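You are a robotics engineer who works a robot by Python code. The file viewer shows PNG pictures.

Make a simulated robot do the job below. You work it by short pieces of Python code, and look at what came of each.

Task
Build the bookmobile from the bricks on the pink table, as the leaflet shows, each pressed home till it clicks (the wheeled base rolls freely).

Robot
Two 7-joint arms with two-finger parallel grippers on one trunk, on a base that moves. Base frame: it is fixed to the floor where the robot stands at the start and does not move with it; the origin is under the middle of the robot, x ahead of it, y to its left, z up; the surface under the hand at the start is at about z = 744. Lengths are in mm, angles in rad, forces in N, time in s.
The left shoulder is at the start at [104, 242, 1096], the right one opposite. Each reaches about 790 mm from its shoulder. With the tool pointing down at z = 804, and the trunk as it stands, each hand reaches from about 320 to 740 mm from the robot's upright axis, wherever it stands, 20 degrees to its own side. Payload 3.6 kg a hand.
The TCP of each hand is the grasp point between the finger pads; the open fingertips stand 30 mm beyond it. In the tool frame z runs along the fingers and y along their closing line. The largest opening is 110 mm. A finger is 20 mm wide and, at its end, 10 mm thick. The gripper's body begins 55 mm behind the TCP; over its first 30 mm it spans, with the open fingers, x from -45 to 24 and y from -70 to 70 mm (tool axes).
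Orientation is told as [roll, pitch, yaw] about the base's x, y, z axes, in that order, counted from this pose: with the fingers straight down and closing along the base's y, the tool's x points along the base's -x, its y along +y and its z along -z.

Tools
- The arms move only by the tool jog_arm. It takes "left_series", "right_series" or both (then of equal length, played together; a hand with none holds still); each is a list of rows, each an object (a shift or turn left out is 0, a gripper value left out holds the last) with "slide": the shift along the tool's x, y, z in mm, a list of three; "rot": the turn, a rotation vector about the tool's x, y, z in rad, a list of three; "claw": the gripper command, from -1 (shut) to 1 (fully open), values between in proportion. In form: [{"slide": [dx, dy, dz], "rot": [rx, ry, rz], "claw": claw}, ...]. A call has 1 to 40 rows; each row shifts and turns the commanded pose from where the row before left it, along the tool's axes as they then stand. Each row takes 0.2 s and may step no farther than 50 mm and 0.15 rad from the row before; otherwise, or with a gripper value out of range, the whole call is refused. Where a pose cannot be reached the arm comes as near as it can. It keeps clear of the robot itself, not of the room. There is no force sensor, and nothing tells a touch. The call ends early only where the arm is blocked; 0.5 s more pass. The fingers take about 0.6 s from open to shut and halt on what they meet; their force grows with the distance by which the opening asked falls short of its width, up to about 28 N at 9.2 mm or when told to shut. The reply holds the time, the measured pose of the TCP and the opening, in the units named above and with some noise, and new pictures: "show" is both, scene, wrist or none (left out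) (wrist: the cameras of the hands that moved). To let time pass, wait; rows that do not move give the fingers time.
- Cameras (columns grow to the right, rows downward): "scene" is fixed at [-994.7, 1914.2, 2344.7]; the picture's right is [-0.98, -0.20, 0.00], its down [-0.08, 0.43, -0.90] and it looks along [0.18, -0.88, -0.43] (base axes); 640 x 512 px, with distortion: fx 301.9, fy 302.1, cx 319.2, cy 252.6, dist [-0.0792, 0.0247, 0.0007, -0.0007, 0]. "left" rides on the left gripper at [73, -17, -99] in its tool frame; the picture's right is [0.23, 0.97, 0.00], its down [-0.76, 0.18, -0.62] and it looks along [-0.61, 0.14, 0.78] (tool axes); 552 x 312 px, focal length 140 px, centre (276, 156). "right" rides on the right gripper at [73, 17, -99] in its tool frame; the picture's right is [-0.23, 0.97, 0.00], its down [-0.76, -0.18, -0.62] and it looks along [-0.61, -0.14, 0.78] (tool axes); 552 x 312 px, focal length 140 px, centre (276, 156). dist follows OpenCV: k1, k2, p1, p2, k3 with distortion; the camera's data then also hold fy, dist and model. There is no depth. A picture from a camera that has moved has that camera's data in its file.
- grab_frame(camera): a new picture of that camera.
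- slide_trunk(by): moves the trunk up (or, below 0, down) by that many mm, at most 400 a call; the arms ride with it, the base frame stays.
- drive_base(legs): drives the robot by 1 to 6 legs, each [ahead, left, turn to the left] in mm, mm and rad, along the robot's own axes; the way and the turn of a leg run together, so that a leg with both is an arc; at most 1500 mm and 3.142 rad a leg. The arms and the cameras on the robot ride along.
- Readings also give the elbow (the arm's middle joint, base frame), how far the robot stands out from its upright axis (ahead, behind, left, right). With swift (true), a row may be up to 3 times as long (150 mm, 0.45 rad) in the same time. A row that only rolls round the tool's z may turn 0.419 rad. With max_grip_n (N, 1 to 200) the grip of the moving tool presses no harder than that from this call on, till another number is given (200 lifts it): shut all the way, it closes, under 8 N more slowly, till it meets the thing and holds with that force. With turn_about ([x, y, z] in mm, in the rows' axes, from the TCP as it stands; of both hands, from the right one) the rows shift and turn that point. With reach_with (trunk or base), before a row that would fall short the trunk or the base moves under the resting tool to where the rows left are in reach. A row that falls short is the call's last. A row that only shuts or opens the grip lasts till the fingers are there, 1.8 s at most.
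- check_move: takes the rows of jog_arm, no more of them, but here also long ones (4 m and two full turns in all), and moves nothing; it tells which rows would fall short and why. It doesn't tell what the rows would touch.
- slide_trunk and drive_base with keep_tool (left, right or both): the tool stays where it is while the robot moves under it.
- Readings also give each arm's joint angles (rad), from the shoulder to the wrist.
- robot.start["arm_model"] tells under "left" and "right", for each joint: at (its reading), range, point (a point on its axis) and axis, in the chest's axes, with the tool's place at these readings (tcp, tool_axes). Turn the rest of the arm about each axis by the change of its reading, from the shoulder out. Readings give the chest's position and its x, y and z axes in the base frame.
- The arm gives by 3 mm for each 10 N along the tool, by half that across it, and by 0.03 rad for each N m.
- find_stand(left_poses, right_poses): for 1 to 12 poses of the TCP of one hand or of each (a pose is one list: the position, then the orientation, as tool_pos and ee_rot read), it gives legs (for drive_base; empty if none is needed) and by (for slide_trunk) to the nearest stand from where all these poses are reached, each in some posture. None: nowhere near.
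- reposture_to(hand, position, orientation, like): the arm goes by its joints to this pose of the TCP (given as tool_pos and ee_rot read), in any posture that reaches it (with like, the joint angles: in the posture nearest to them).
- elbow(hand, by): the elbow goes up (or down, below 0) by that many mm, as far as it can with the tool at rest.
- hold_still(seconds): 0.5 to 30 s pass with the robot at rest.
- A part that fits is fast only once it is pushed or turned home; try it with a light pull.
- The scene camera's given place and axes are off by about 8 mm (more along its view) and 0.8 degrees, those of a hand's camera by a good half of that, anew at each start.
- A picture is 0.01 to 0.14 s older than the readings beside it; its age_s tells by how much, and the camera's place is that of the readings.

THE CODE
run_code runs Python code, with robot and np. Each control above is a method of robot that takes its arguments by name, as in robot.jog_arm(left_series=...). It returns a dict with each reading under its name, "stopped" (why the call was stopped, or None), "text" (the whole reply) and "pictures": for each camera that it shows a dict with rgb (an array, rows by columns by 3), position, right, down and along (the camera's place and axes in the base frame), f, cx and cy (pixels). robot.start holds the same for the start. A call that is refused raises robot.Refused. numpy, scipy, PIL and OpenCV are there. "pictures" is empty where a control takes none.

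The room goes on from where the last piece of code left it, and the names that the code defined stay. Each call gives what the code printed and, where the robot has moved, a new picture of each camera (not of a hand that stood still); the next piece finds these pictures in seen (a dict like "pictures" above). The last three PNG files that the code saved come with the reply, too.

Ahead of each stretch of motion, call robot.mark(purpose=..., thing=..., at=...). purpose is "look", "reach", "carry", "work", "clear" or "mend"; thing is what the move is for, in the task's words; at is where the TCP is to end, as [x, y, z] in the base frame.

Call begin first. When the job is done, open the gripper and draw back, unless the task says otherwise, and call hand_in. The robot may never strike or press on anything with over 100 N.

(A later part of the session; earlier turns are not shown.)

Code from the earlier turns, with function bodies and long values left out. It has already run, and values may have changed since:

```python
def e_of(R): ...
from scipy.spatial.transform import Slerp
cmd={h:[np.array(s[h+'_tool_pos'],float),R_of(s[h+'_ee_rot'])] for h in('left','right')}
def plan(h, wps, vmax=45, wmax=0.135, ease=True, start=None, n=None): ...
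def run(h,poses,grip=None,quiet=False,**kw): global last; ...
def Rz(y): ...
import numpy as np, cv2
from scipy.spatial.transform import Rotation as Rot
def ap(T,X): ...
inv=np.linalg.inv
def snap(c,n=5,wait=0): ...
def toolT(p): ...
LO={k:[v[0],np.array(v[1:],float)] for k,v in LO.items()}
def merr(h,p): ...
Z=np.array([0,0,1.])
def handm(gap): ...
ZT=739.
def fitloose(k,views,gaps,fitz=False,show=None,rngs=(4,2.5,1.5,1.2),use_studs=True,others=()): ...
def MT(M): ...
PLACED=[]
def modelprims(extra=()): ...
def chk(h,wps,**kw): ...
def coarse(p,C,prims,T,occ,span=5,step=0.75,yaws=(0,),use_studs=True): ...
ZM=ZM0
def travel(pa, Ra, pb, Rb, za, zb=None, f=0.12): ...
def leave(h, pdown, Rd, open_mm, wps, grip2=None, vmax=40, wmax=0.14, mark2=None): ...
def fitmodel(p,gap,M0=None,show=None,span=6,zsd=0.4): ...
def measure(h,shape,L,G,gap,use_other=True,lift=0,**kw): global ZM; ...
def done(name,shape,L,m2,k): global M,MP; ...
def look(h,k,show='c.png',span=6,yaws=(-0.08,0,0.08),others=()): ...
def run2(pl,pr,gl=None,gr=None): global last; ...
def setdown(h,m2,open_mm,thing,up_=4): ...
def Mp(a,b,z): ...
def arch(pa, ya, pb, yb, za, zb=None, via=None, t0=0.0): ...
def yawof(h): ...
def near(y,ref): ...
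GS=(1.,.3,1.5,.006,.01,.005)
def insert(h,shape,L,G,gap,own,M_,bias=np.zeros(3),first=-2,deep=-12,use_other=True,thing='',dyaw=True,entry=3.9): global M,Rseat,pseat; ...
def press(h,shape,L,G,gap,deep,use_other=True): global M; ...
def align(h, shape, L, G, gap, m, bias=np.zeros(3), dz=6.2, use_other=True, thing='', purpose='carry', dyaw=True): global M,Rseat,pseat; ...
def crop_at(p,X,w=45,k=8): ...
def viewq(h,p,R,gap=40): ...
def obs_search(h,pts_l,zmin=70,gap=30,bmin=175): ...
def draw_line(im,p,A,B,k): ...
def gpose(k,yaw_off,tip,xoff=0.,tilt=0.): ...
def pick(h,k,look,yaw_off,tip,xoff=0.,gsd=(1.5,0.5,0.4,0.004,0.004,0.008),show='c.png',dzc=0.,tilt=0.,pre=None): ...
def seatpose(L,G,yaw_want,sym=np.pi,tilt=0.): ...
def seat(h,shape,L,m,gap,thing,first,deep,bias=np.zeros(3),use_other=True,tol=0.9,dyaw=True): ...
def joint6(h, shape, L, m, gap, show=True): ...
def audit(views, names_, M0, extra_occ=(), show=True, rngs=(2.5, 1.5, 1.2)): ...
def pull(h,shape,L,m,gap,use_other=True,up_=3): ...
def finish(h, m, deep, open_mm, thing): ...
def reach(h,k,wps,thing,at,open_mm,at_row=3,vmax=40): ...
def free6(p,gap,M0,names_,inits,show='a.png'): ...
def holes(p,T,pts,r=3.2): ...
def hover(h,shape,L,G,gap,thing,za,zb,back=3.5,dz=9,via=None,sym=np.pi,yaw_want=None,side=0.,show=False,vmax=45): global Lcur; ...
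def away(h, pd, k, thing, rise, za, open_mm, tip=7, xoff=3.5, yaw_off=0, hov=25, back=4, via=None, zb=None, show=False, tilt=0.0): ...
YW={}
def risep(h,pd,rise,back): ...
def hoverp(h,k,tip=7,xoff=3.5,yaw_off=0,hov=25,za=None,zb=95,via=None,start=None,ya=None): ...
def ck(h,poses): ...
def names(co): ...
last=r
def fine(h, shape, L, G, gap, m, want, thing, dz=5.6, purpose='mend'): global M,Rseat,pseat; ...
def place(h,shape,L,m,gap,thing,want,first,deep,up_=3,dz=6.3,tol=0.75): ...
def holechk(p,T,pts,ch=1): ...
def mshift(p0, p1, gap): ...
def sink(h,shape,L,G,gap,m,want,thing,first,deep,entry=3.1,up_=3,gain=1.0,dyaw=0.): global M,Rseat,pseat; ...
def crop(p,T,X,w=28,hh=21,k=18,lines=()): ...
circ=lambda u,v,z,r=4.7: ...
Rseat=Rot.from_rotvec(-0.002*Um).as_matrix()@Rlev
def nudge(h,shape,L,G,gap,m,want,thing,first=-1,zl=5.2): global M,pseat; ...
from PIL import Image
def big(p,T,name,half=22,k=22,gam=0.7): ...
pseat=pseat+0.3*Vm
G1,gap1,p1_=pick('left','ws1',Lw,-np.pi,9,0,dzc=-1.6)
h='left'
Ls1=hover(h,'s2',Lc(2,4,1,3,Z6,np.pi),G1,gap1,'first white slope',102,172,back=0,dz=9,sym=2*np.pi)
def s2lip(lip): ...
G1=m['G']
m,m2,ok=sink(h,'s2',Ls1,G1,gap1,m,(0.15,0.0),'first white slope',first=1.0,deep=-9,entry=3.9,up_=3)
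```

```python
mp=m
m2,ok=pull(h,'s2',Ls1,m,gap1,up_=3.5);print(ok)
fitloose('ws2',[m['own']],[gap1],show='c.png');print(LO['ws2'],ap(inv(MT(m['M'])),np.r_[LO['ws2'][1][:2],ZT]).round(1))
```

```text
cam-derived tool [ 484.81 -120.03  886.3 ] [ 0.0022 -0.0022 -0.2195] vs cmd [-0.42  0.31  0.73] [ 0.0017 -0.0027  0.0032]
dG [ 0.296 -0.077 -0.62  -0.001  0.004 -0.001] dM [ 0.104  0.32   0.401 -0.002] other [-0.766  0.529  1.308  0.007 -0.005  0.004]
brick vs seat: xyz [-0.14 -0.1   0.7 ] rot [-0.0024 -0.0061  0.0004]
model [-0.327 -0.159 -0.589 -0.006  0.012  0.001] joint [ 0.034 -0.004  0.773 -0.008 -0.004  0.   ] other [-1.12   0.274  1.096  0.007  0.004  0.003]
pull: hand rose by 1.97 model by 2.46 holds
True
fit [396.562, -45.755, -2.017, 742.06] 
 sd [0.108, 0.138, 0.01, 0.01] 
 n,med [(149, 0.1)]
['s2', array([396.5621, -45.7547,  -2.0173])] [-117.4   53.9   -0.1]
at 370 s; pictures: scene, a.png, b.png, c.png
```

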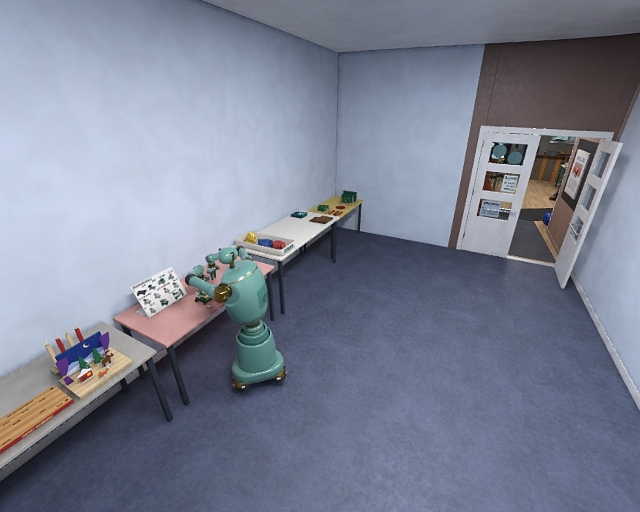

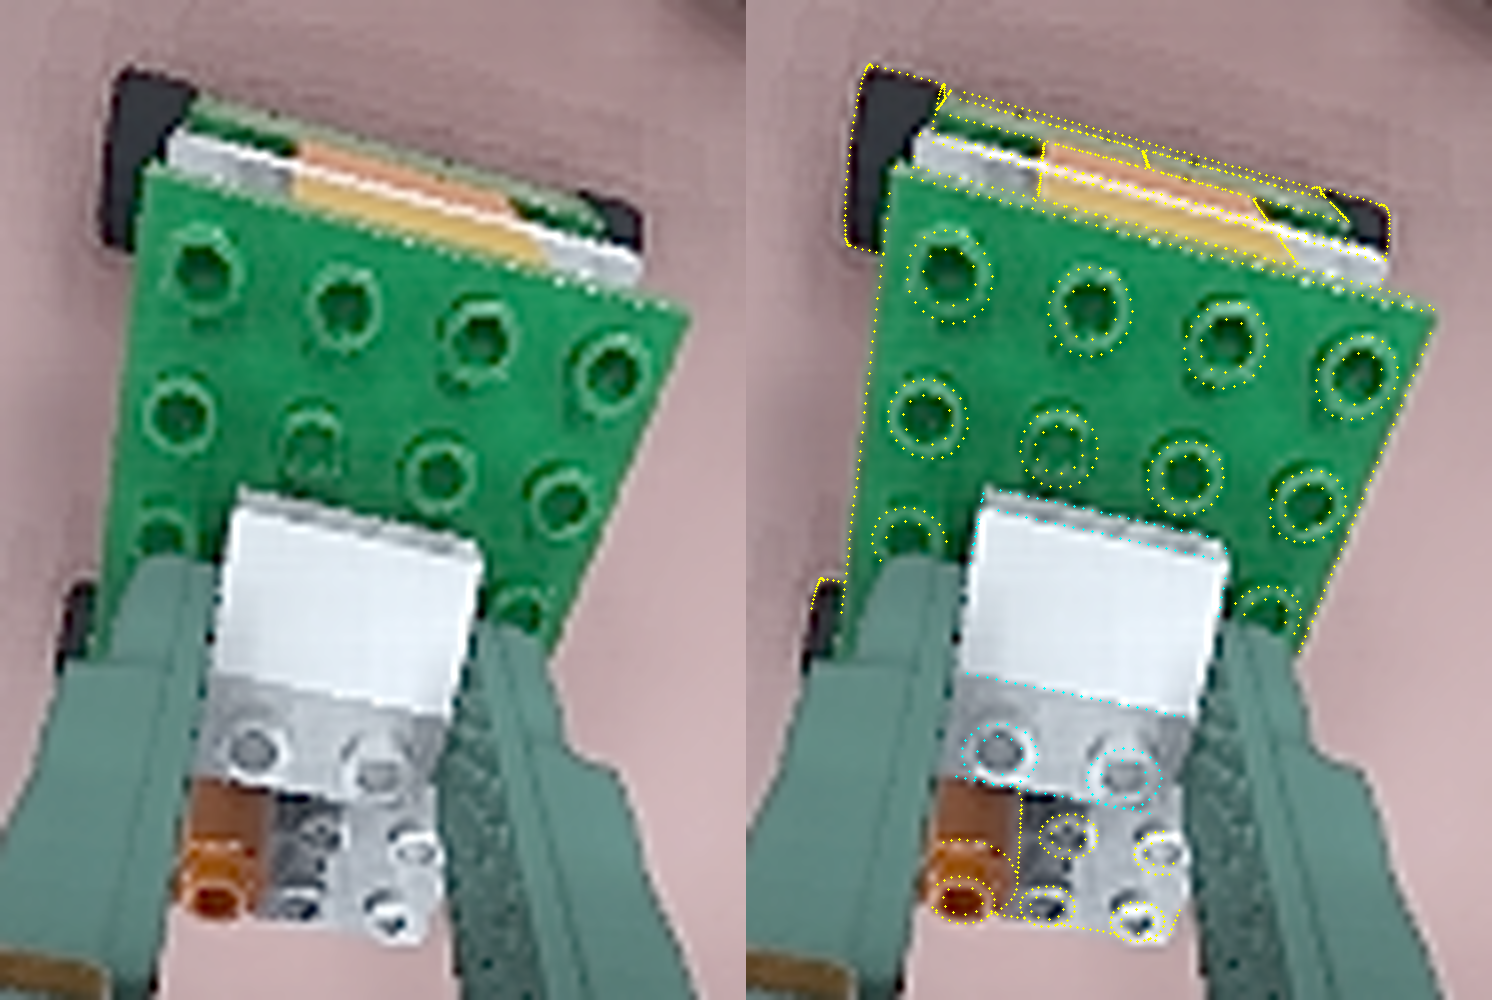

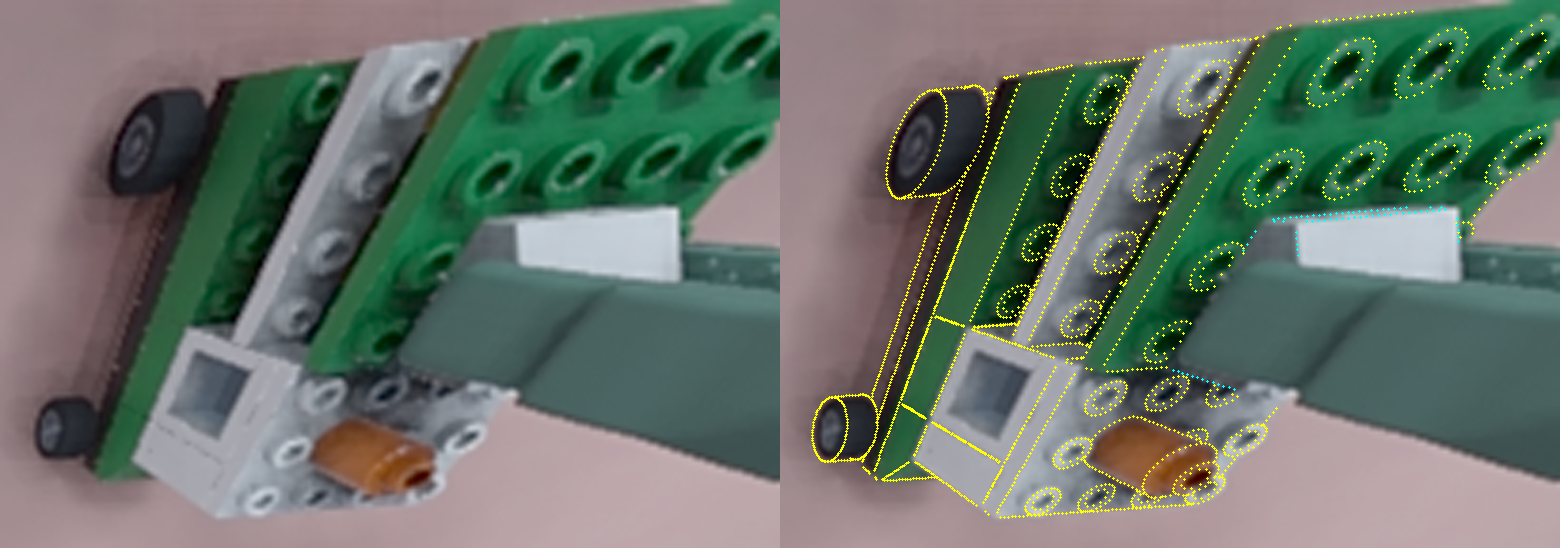

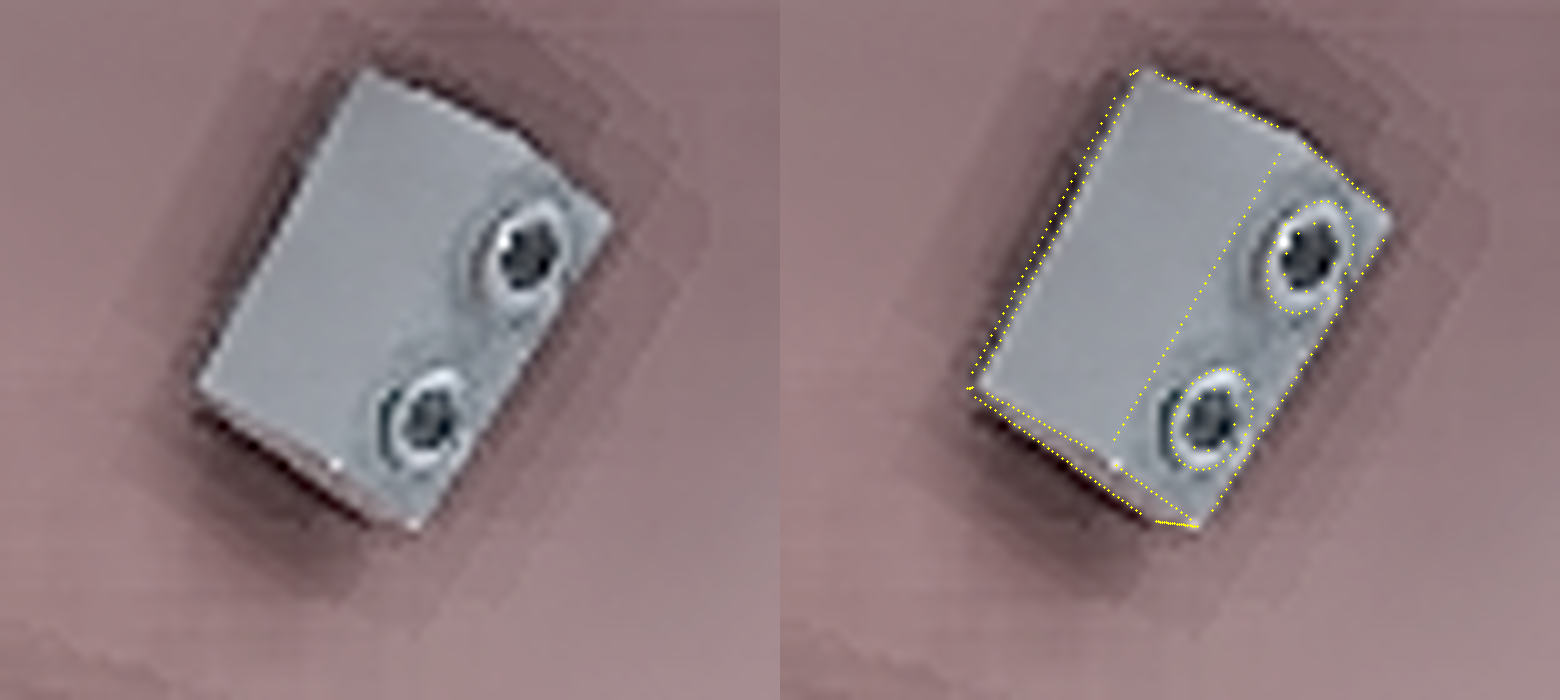

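```python
robot.mark(purpose='work',thing='first white slope',at=pseat.tolist())
run(h,[(pseat+z*Z,Rseat) for z in(0.5,-3,-6.5,-9.5,-11,-11)],quiet=True)
M=mp['M'].copy()
m3=measure(h,'s2',Ls1,G1,gap1,True,gsd=GS,rngs=(3,2,1.5,1.2));print(m3['force'])
x=joint6(h,'s2',Ls1,m3,gap1,show=False)
```

```text
cam-derived tool [ 485.76 -122.01  883.92] [ 0.0026 -0.0078 -0.2194] vs cmd [ 0.52 -1.67 12.84] [ 0.0008 -0.0082  0.0033]
dG [ 0.304 -0.063 -0.647 -0.001  0.004 -0.001] dM [ 1.341 -1.637  0.282 -0.002] other [ 0.481 -0.359  0.935  0.006 -0.002  0.002]
brick vs seat: xyz [-0.07 -0.03  0.91] rot [-0.0023 -0.0006  0.0008]
42.813909777578374
model [-0.24  -0.059 -0.196 -0.002  0.007  0.001] joint [ 0.061 -0.017  0.869 -0.006 -0.002  0.001] other [ 0.231 -0.484  1.006  0.009  0.003  0.001]
at 371 s; pictures: scene, a.png, b.png
```

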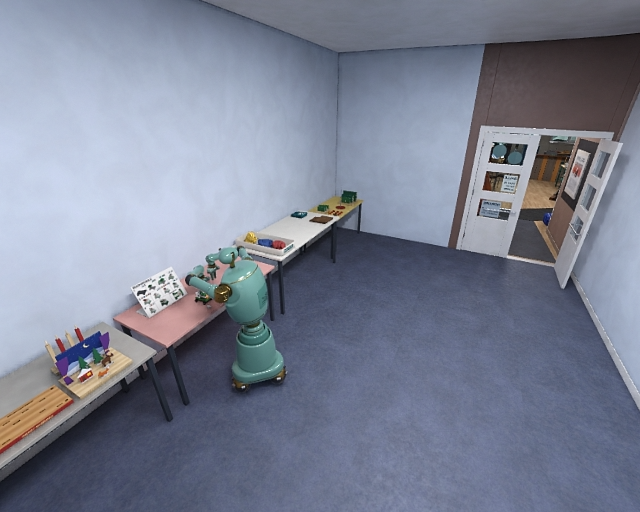

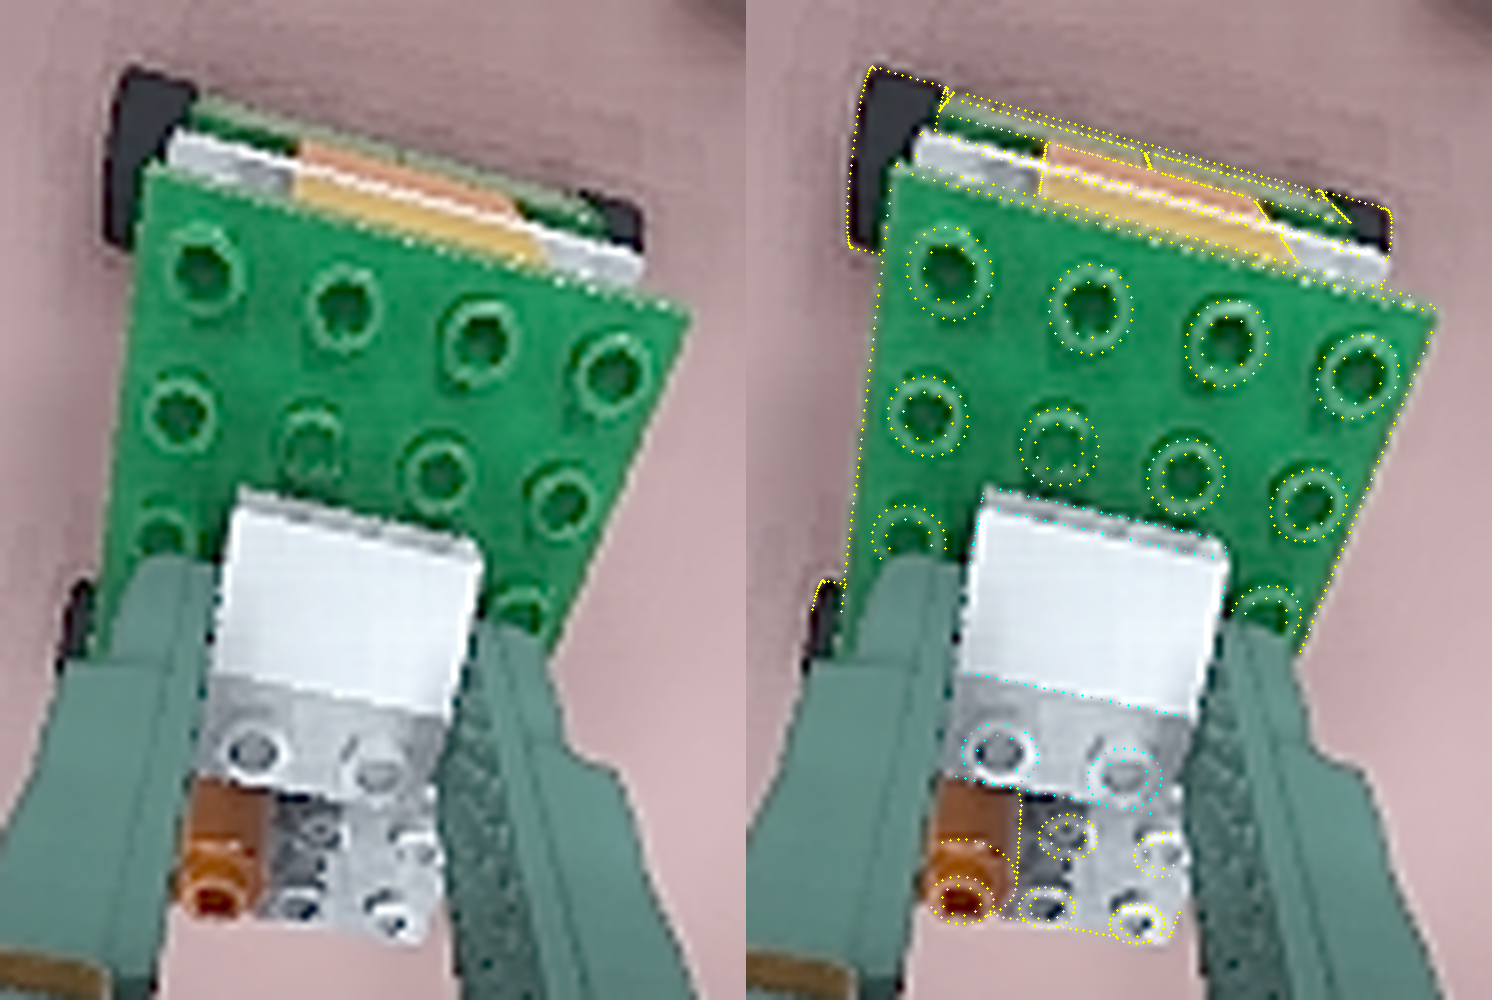

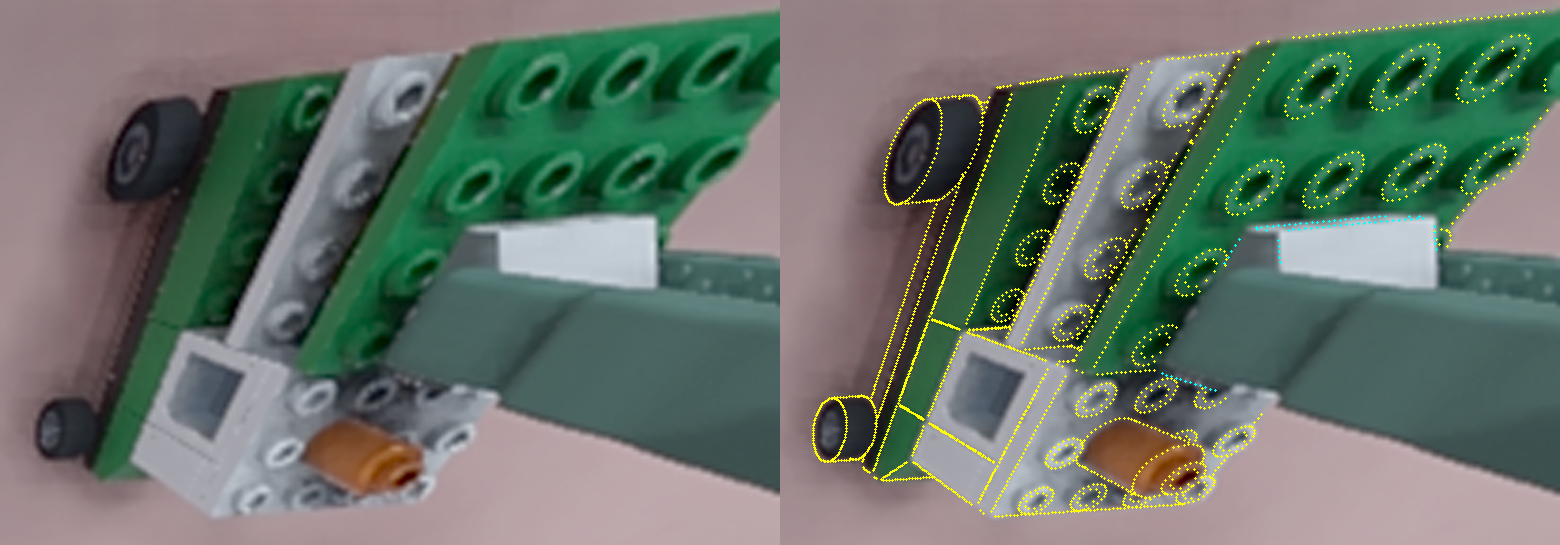

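```python
Um=MT(m3['M'])[:3,0];Vm=MT(m3['M'])[:3,1]
D=35.
Mn=mp['M'].copy();Mn[:2]=0.5*(mp['M'][:2]+m2['M'][:2])+D*Um[:2];Mn[2]=ZM;Mn[3]=m3['M'][3]
# hand as boxes, model as a point cloud
def boxes_hand(gap,hh):
    B=[(-45,24,-70,70,-85,-54),(-50,50,-75,75,-170,-85)]
    cy=-17 if hh=='left' else 17
    B.append((24,100,cy-30,cy+30,-135,-80))
    for sg in(-1,1):
        a,b=sorted([sg*gap/2,sg*(gap/2+11)]);B.append((-11,11,a,b,-55,32.5))
        a,b=sorted([sg*gap/2,sg*(gap/2+18)]);B.append((-11,11,a,b,-55,10))
        a,b=sorted([sg*gap/2,sg*(gap/2+22)]);B.append((-16,16,a,b,-60,-43))
    return np.array(B,float)
def cloud(bx,st=4):
    out=[]
    for x0,x1,y0,y1,z0,z1 in bx:
        g=np.stack(np.meshgrid(*[np.linspace(a,b,int((b-a)/st)+2) for a,b in((x0,x1),(y0,y1),(z0,z1))]),-1).reshape(-1,3);out.append(g)
    return np.vstack(out)
MB=[(-64,0,-32,32,10,107),(0,64,-32,32,10,100.5),(-66,66,-48,48,0,30),(16,32,-16,0,96,120),(-16,0,-16,16,102,126.2),(-32,-16,-16,16,102,118)]
def clear(poses,Mx,gap,hh,mb=None,sub=3):
    P=ap(MT(Mx),cloud(mb or MB));B=boxes_hand(gap,hh);out=[]
    for (pa,Ra),(pb,Rb) in zip(poses[:-1],poses[1:]):
        dm=1e9
        for t in np.linspace(0,1,sub+1)[1:]:
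            p=pa+(pb-pa)*t;R=Slerp([0,1],Rot.from_matrix([Ra,Rb]))(t).as_matrix();Q=(P-p)@R
            for b in B:
                d=np.maximum(np.maximum(b[0::2]-Q,Q-b[1::2]),0);dm=min(dm,np.sqrt((d*d).sum(1).min()))
        out.append(round(float(dm),1))
    return out
p_free=pseat+1.2*Z
roll=[(pseat+z*Z,Rseat) for z in(-6,-1.5,1.0)]+[(p_free+f*D*Um,Rseat) for f in(0.08,0.28,0.55,0.8,0.95,1.0,1.0)]
pd=p_free+D*Um
rise=[(pd+z*Z,Rseat) for z in(4,15,28)]
pg,Rg=gpose('ws2',0,9,0);yb=LO['ws2'][1][2];ya=e_of(Rseat)[2]
def W(t,z,ty): return (np.r_[pd[:2]*(1-t)+pg[:2]*t,ZT+z],Rz(ya+(yb-ya)*ty))
wp=[W(0.06,178,0.06),W(0.35,178,0.3),W(0.62,165,0.52),W(0.85,135,0.76),W(0.97,100,0.94),W(1,80,1),W(1,64,1)]
trav=plan(h,wp,42,0.135,start=rise[-1])
for p_,R_ in rise+trav: print(ap(inv(MT(Mn)),p_).round(1),round(e_of(R_)[2],2))
print(clear(rise+trav+[(pg,Rg)],Mn,54,'left'))
print(ck(h,roll+rise+trav+plan(h,[(pg,Rg)],16,start=trav[-1])),len(roll+rise+trav))
```

```text
[-14.7   0.1 145.5] -0.22
[-14.7   0.1 156.5] -0.22
[-14.7   0.1 169.5] -0.22
[-18.6   1.6 173.6] -0.27
[-27.8   5.1 178.3] -0.38
[-39.6   9.7 178.3] -0.51
[-51.4  14.3 178.3] -0.64
[-63.2  18.9 178.2] -0.76
[-75.2  23.5 174. ] -0.89
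[-87.2  28.1 169.8] -1.02
[-99.2  32.8 165.6] -1.15
[-108.8   36.5  157.1] -1.27
[-118.2   40.1  148.2] -1.4
[-127.5   43.8  139.4] -1.53
[-135.4   46.8  127.9] -1.65
[-141.9   49.3  114.1] -1.78
[-148.4   51.8  100.3] -1.91
[-152.6   53.4   80.1] -2.02
[-152.6   53.4   64.3] -2.02
[9.6, 11.1, 16.0, 18.7, 22.9, 27.3, 32.5, 35.0, 31.1, 28.3, 23.2, 21.1, 22.3, 28.6, 29.8, 35.9, 34.4, 23.9, 21.1]
True 29
at 371 s; pictures: scene
```

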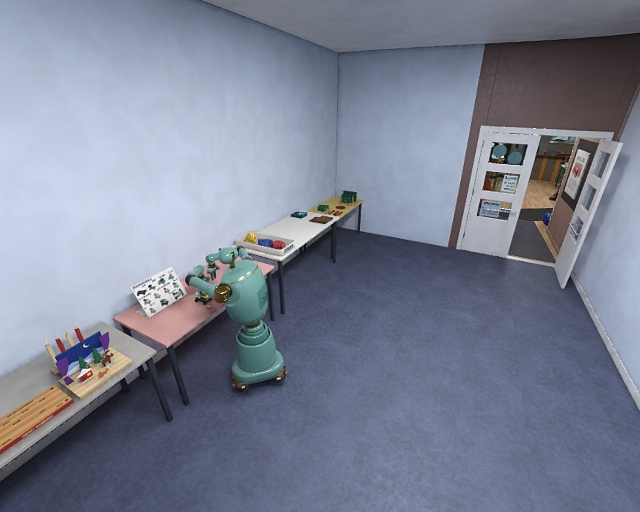

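```python
robot.mark(purpose='work',thing='bookmobile (roll it clear of the last slope)',at=pd.tolist())
run(h,roll,quiet=True)
robot.mark(purpose='clear',thing='first white slope',at=pd.tolist())
run(h,[(pd,Rseat)]*2,{0:54},quiet=True)
PLACED.append(('WS1','s2',Ls1));MP=modelprims();LO.pop('ws1',None);M=Mn.copy()
o_l=snap('left',8,0.8);o_r=snap('right',8);merr(h,o_l)
M=fitmodel(o_l,last['left_finger_gap'],show='a.png');M[2]=ZM
print(ap(inv(MT(M)),np.r_[LO['ws2'][1][:2],ZT]).round(1))
```

```text
cam-derived tool [ 518.9  -127.01  884.39] [ 0.0024 -0.002  -0.2207] vs cmd [-0.49  1.    1.12] [ 0.0018 -0.0025  0.0019]
model [ 533.676 -130.266  742.283   -0.229]
[-152.7   51.2    0.3]
at 374 s; pictures: scene, left, a.png
```

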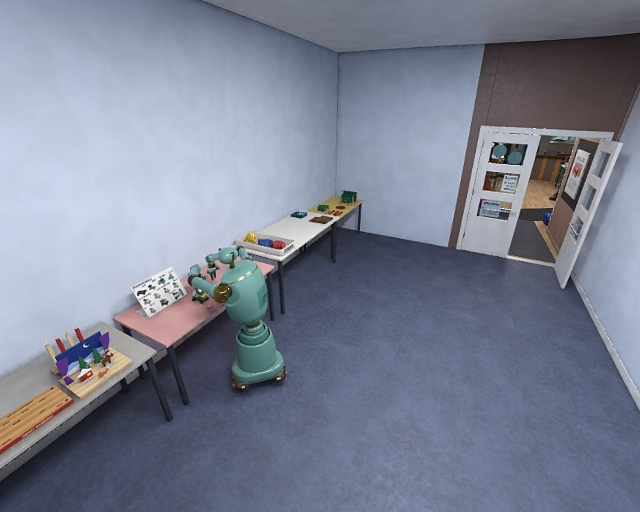

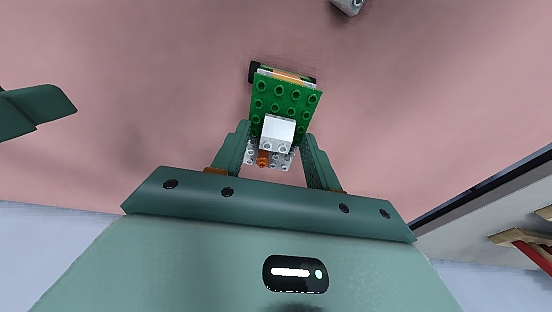

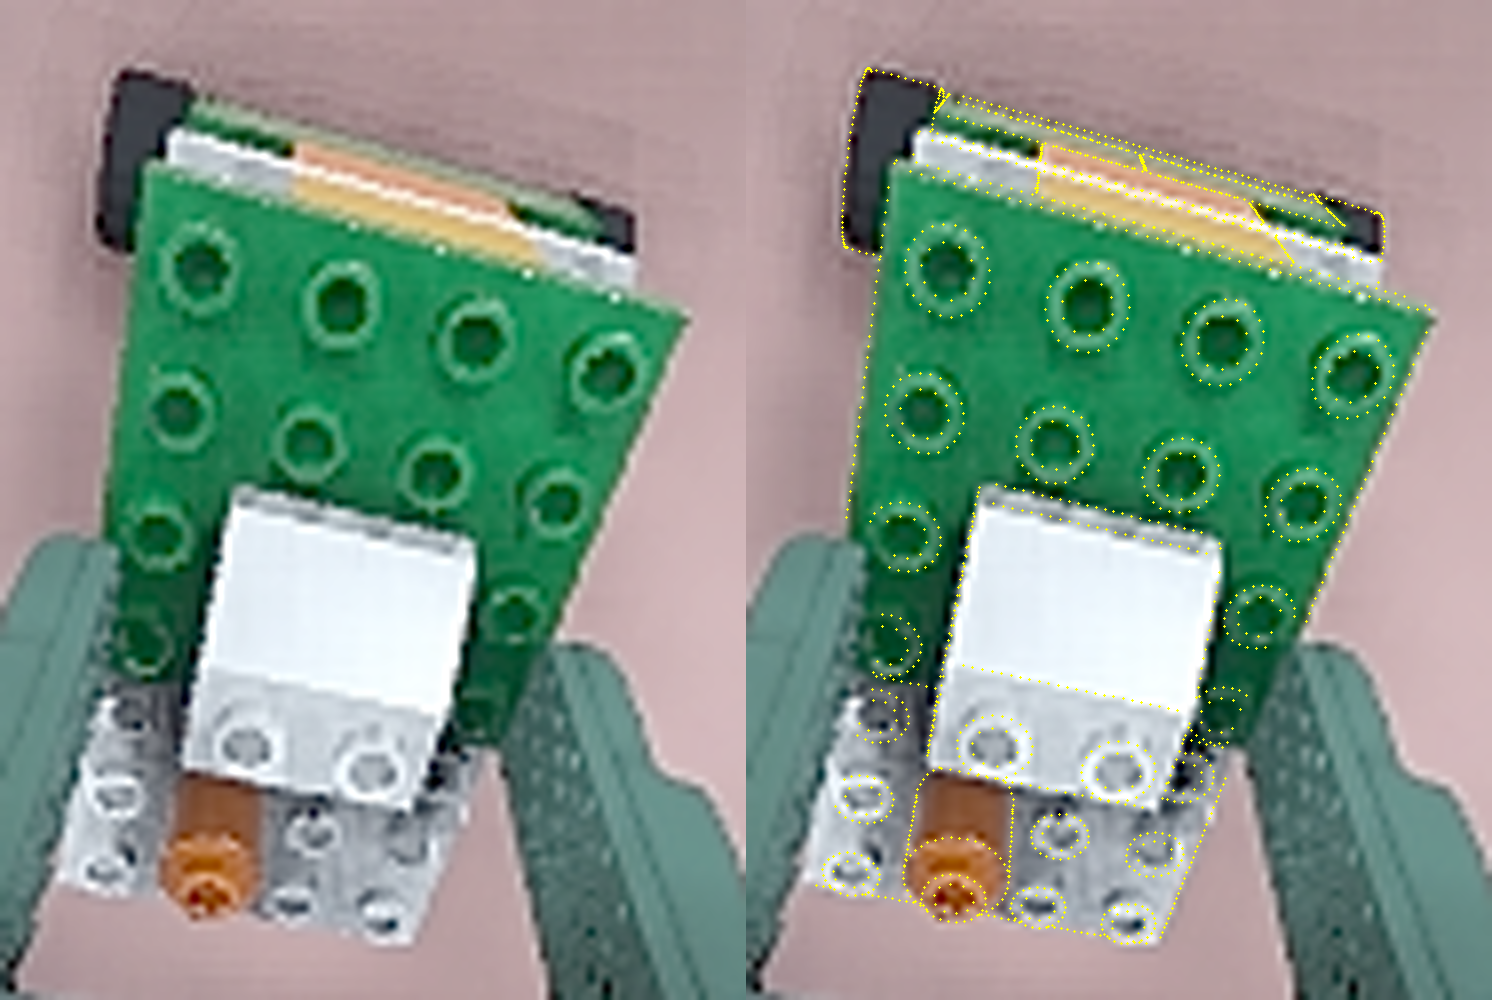

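```python
robot.mark(purpose='reach',thing='second white slope',at=pg.tolist())
run(h,rise+trav);YW['left']=yb
Lw2=look('left','ws2');print(LO['ws2'])
o_r=snap('right',8)
x=audit([(o_r,last['right_finger_gap'])],['WS1','RND'],M,extra_occ=[(handm(54),toolT(Lw2))])
```

```text
left [396.4, -45.8, 807.4] [0.005, 0.002, -2.012] gap 53.5 err [-0.2 -0.   1.3] [-0.    -0.005  0.005]
 cam-derived tool [397.39 -45.43 807.25] [ 0.0081 -0.0001 -2.011 ] vs cmd [0.82 0.32 1.19] [-0.0035 -0.0072  0.0063]
fit [398.613, -46.33, -2.015, 742.06] 
 sd [0.183, 0.19, 0.016, 0.01] 
 n,med [(159, 0.25)]
['s2', array([398.6131, -46.3296,  -2.0154])]
RND [-0.013  0.023  0.349  0.006 -0.001  0.   ]
WS1 [-0.133  0.05   0.6    0.009  0.01  -0.   ]
at 378 s; pictures: scene, left, c.png, a.png
```

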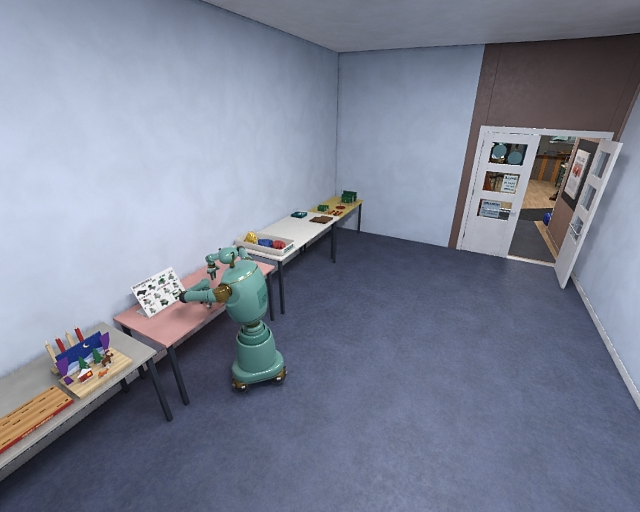

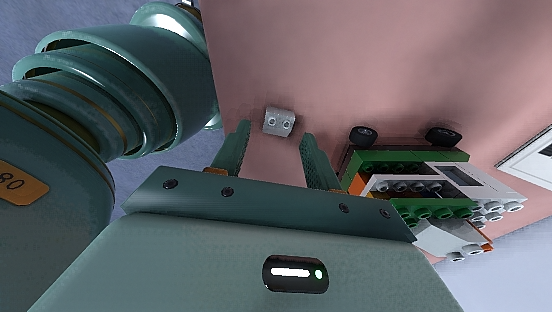

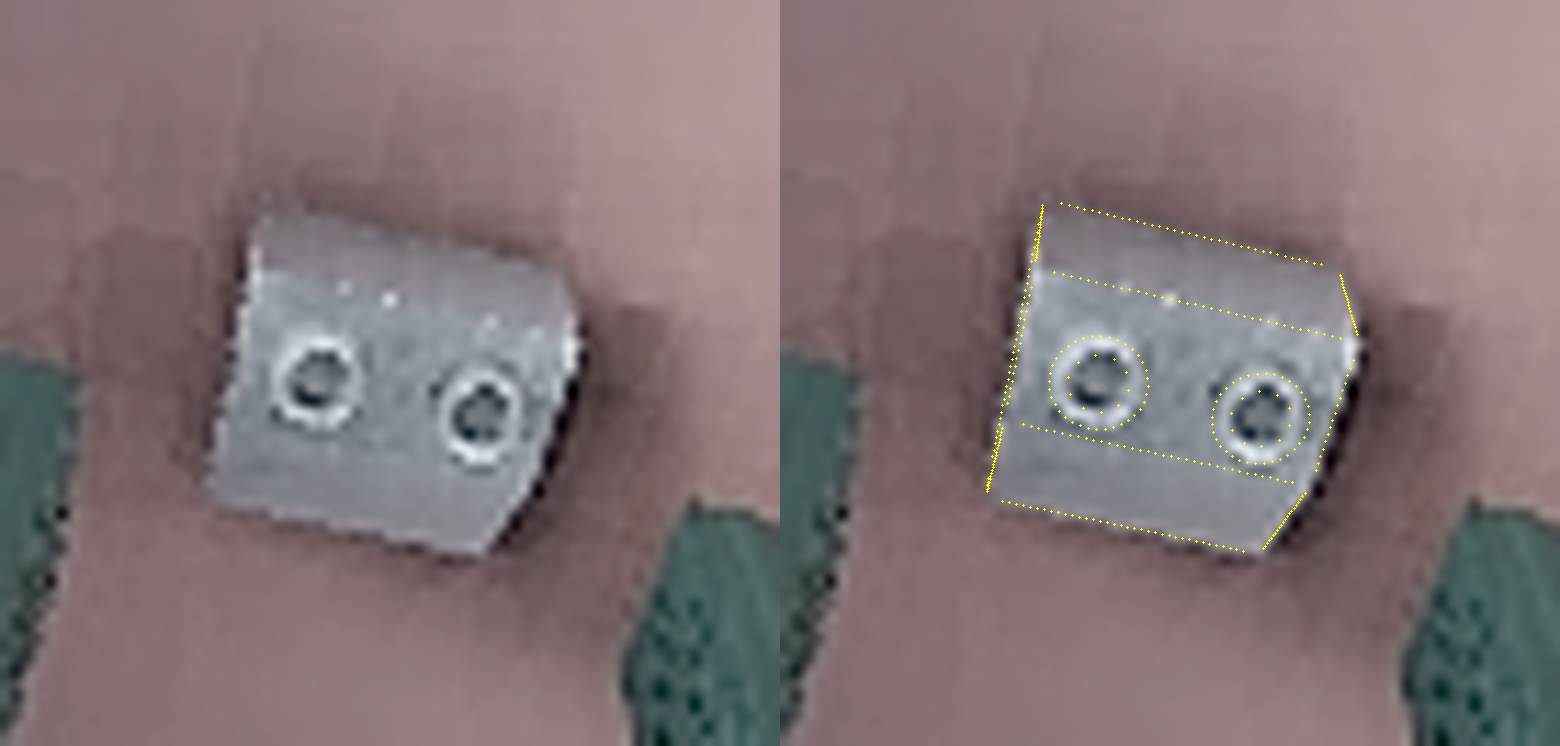

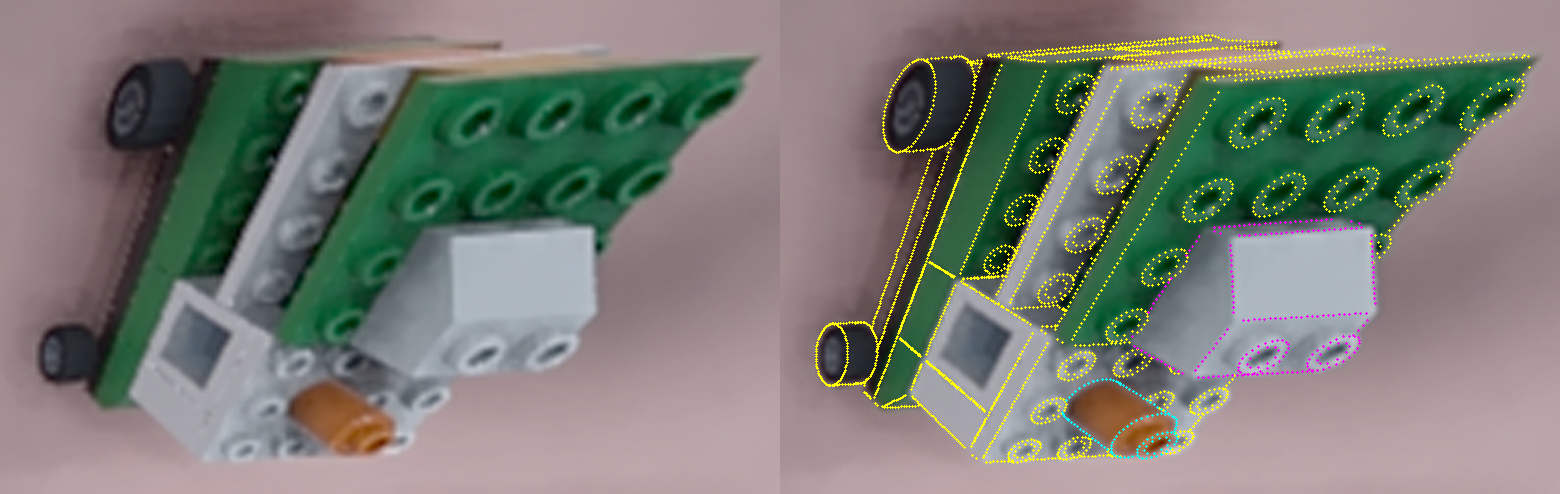

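```python
print(clear([tuple(cmd['left']),gpose('ws2',0,9,0)],M,54,'left'))
robot.mark(purpose='reach',thing='second white slope',at=gpose('ws2',0,9,0)[0].tolist())
G2,gap2,p2_=pick('left','ws2',Lw2,0,9,0,dzc=-1.2)
print(G2.round(3),gap2)
def zoomc(p,x0,x1,y0,y1,k,gam=0.65):
    im=p['rgb'][y0:y1,x0:x1];im=(255*(im/255.)**gam).astype(np.uint8)
    return cv2.resize(im,None,fx=k,fy=k,interpolation=cv2.INTER_CUBIC)
Image.fromarray(zoomc(Lw2,325,545,115,275,7)).save('a.png')
Image.fromarray(zoomc(p2_,325,552,115,312,7)).save('b.png')
```

```text
[18.7]
left [398.5, -47.1, 781.4] [0.005, 0.001, -2.01] gap 30.4 err [ 0.5 -0.5  1.5] [-0.001 -0.005  0.005]
 cam-derived tool [397.85 -45.76 780.94] [ 0.0053  0.0007 -2.01  ] vs cmd [-0.15  0.81  1.08] [-0.0016 -0.0051  0.0054]
fit [-0.266, -0.125, -0.111, -0.0, -0.001, -0.001] 
 sd [0.254, 0.211, 0.373, 0.004, 0.004, 0.007] 
 n,med [(125, 0.27)]
in hand [-0.38 -0.12 38.77]
[[-1.     0.001  0.001 -0.383]
 [ 0.001  1.     0.003 -0.125]
 [-0.001  0.003 -1.    38.773]
 [ 0.     0.     0.     1.   ]] 30.4
at 380 s; pictures: scene, left, c.png, a.png, b.png
```

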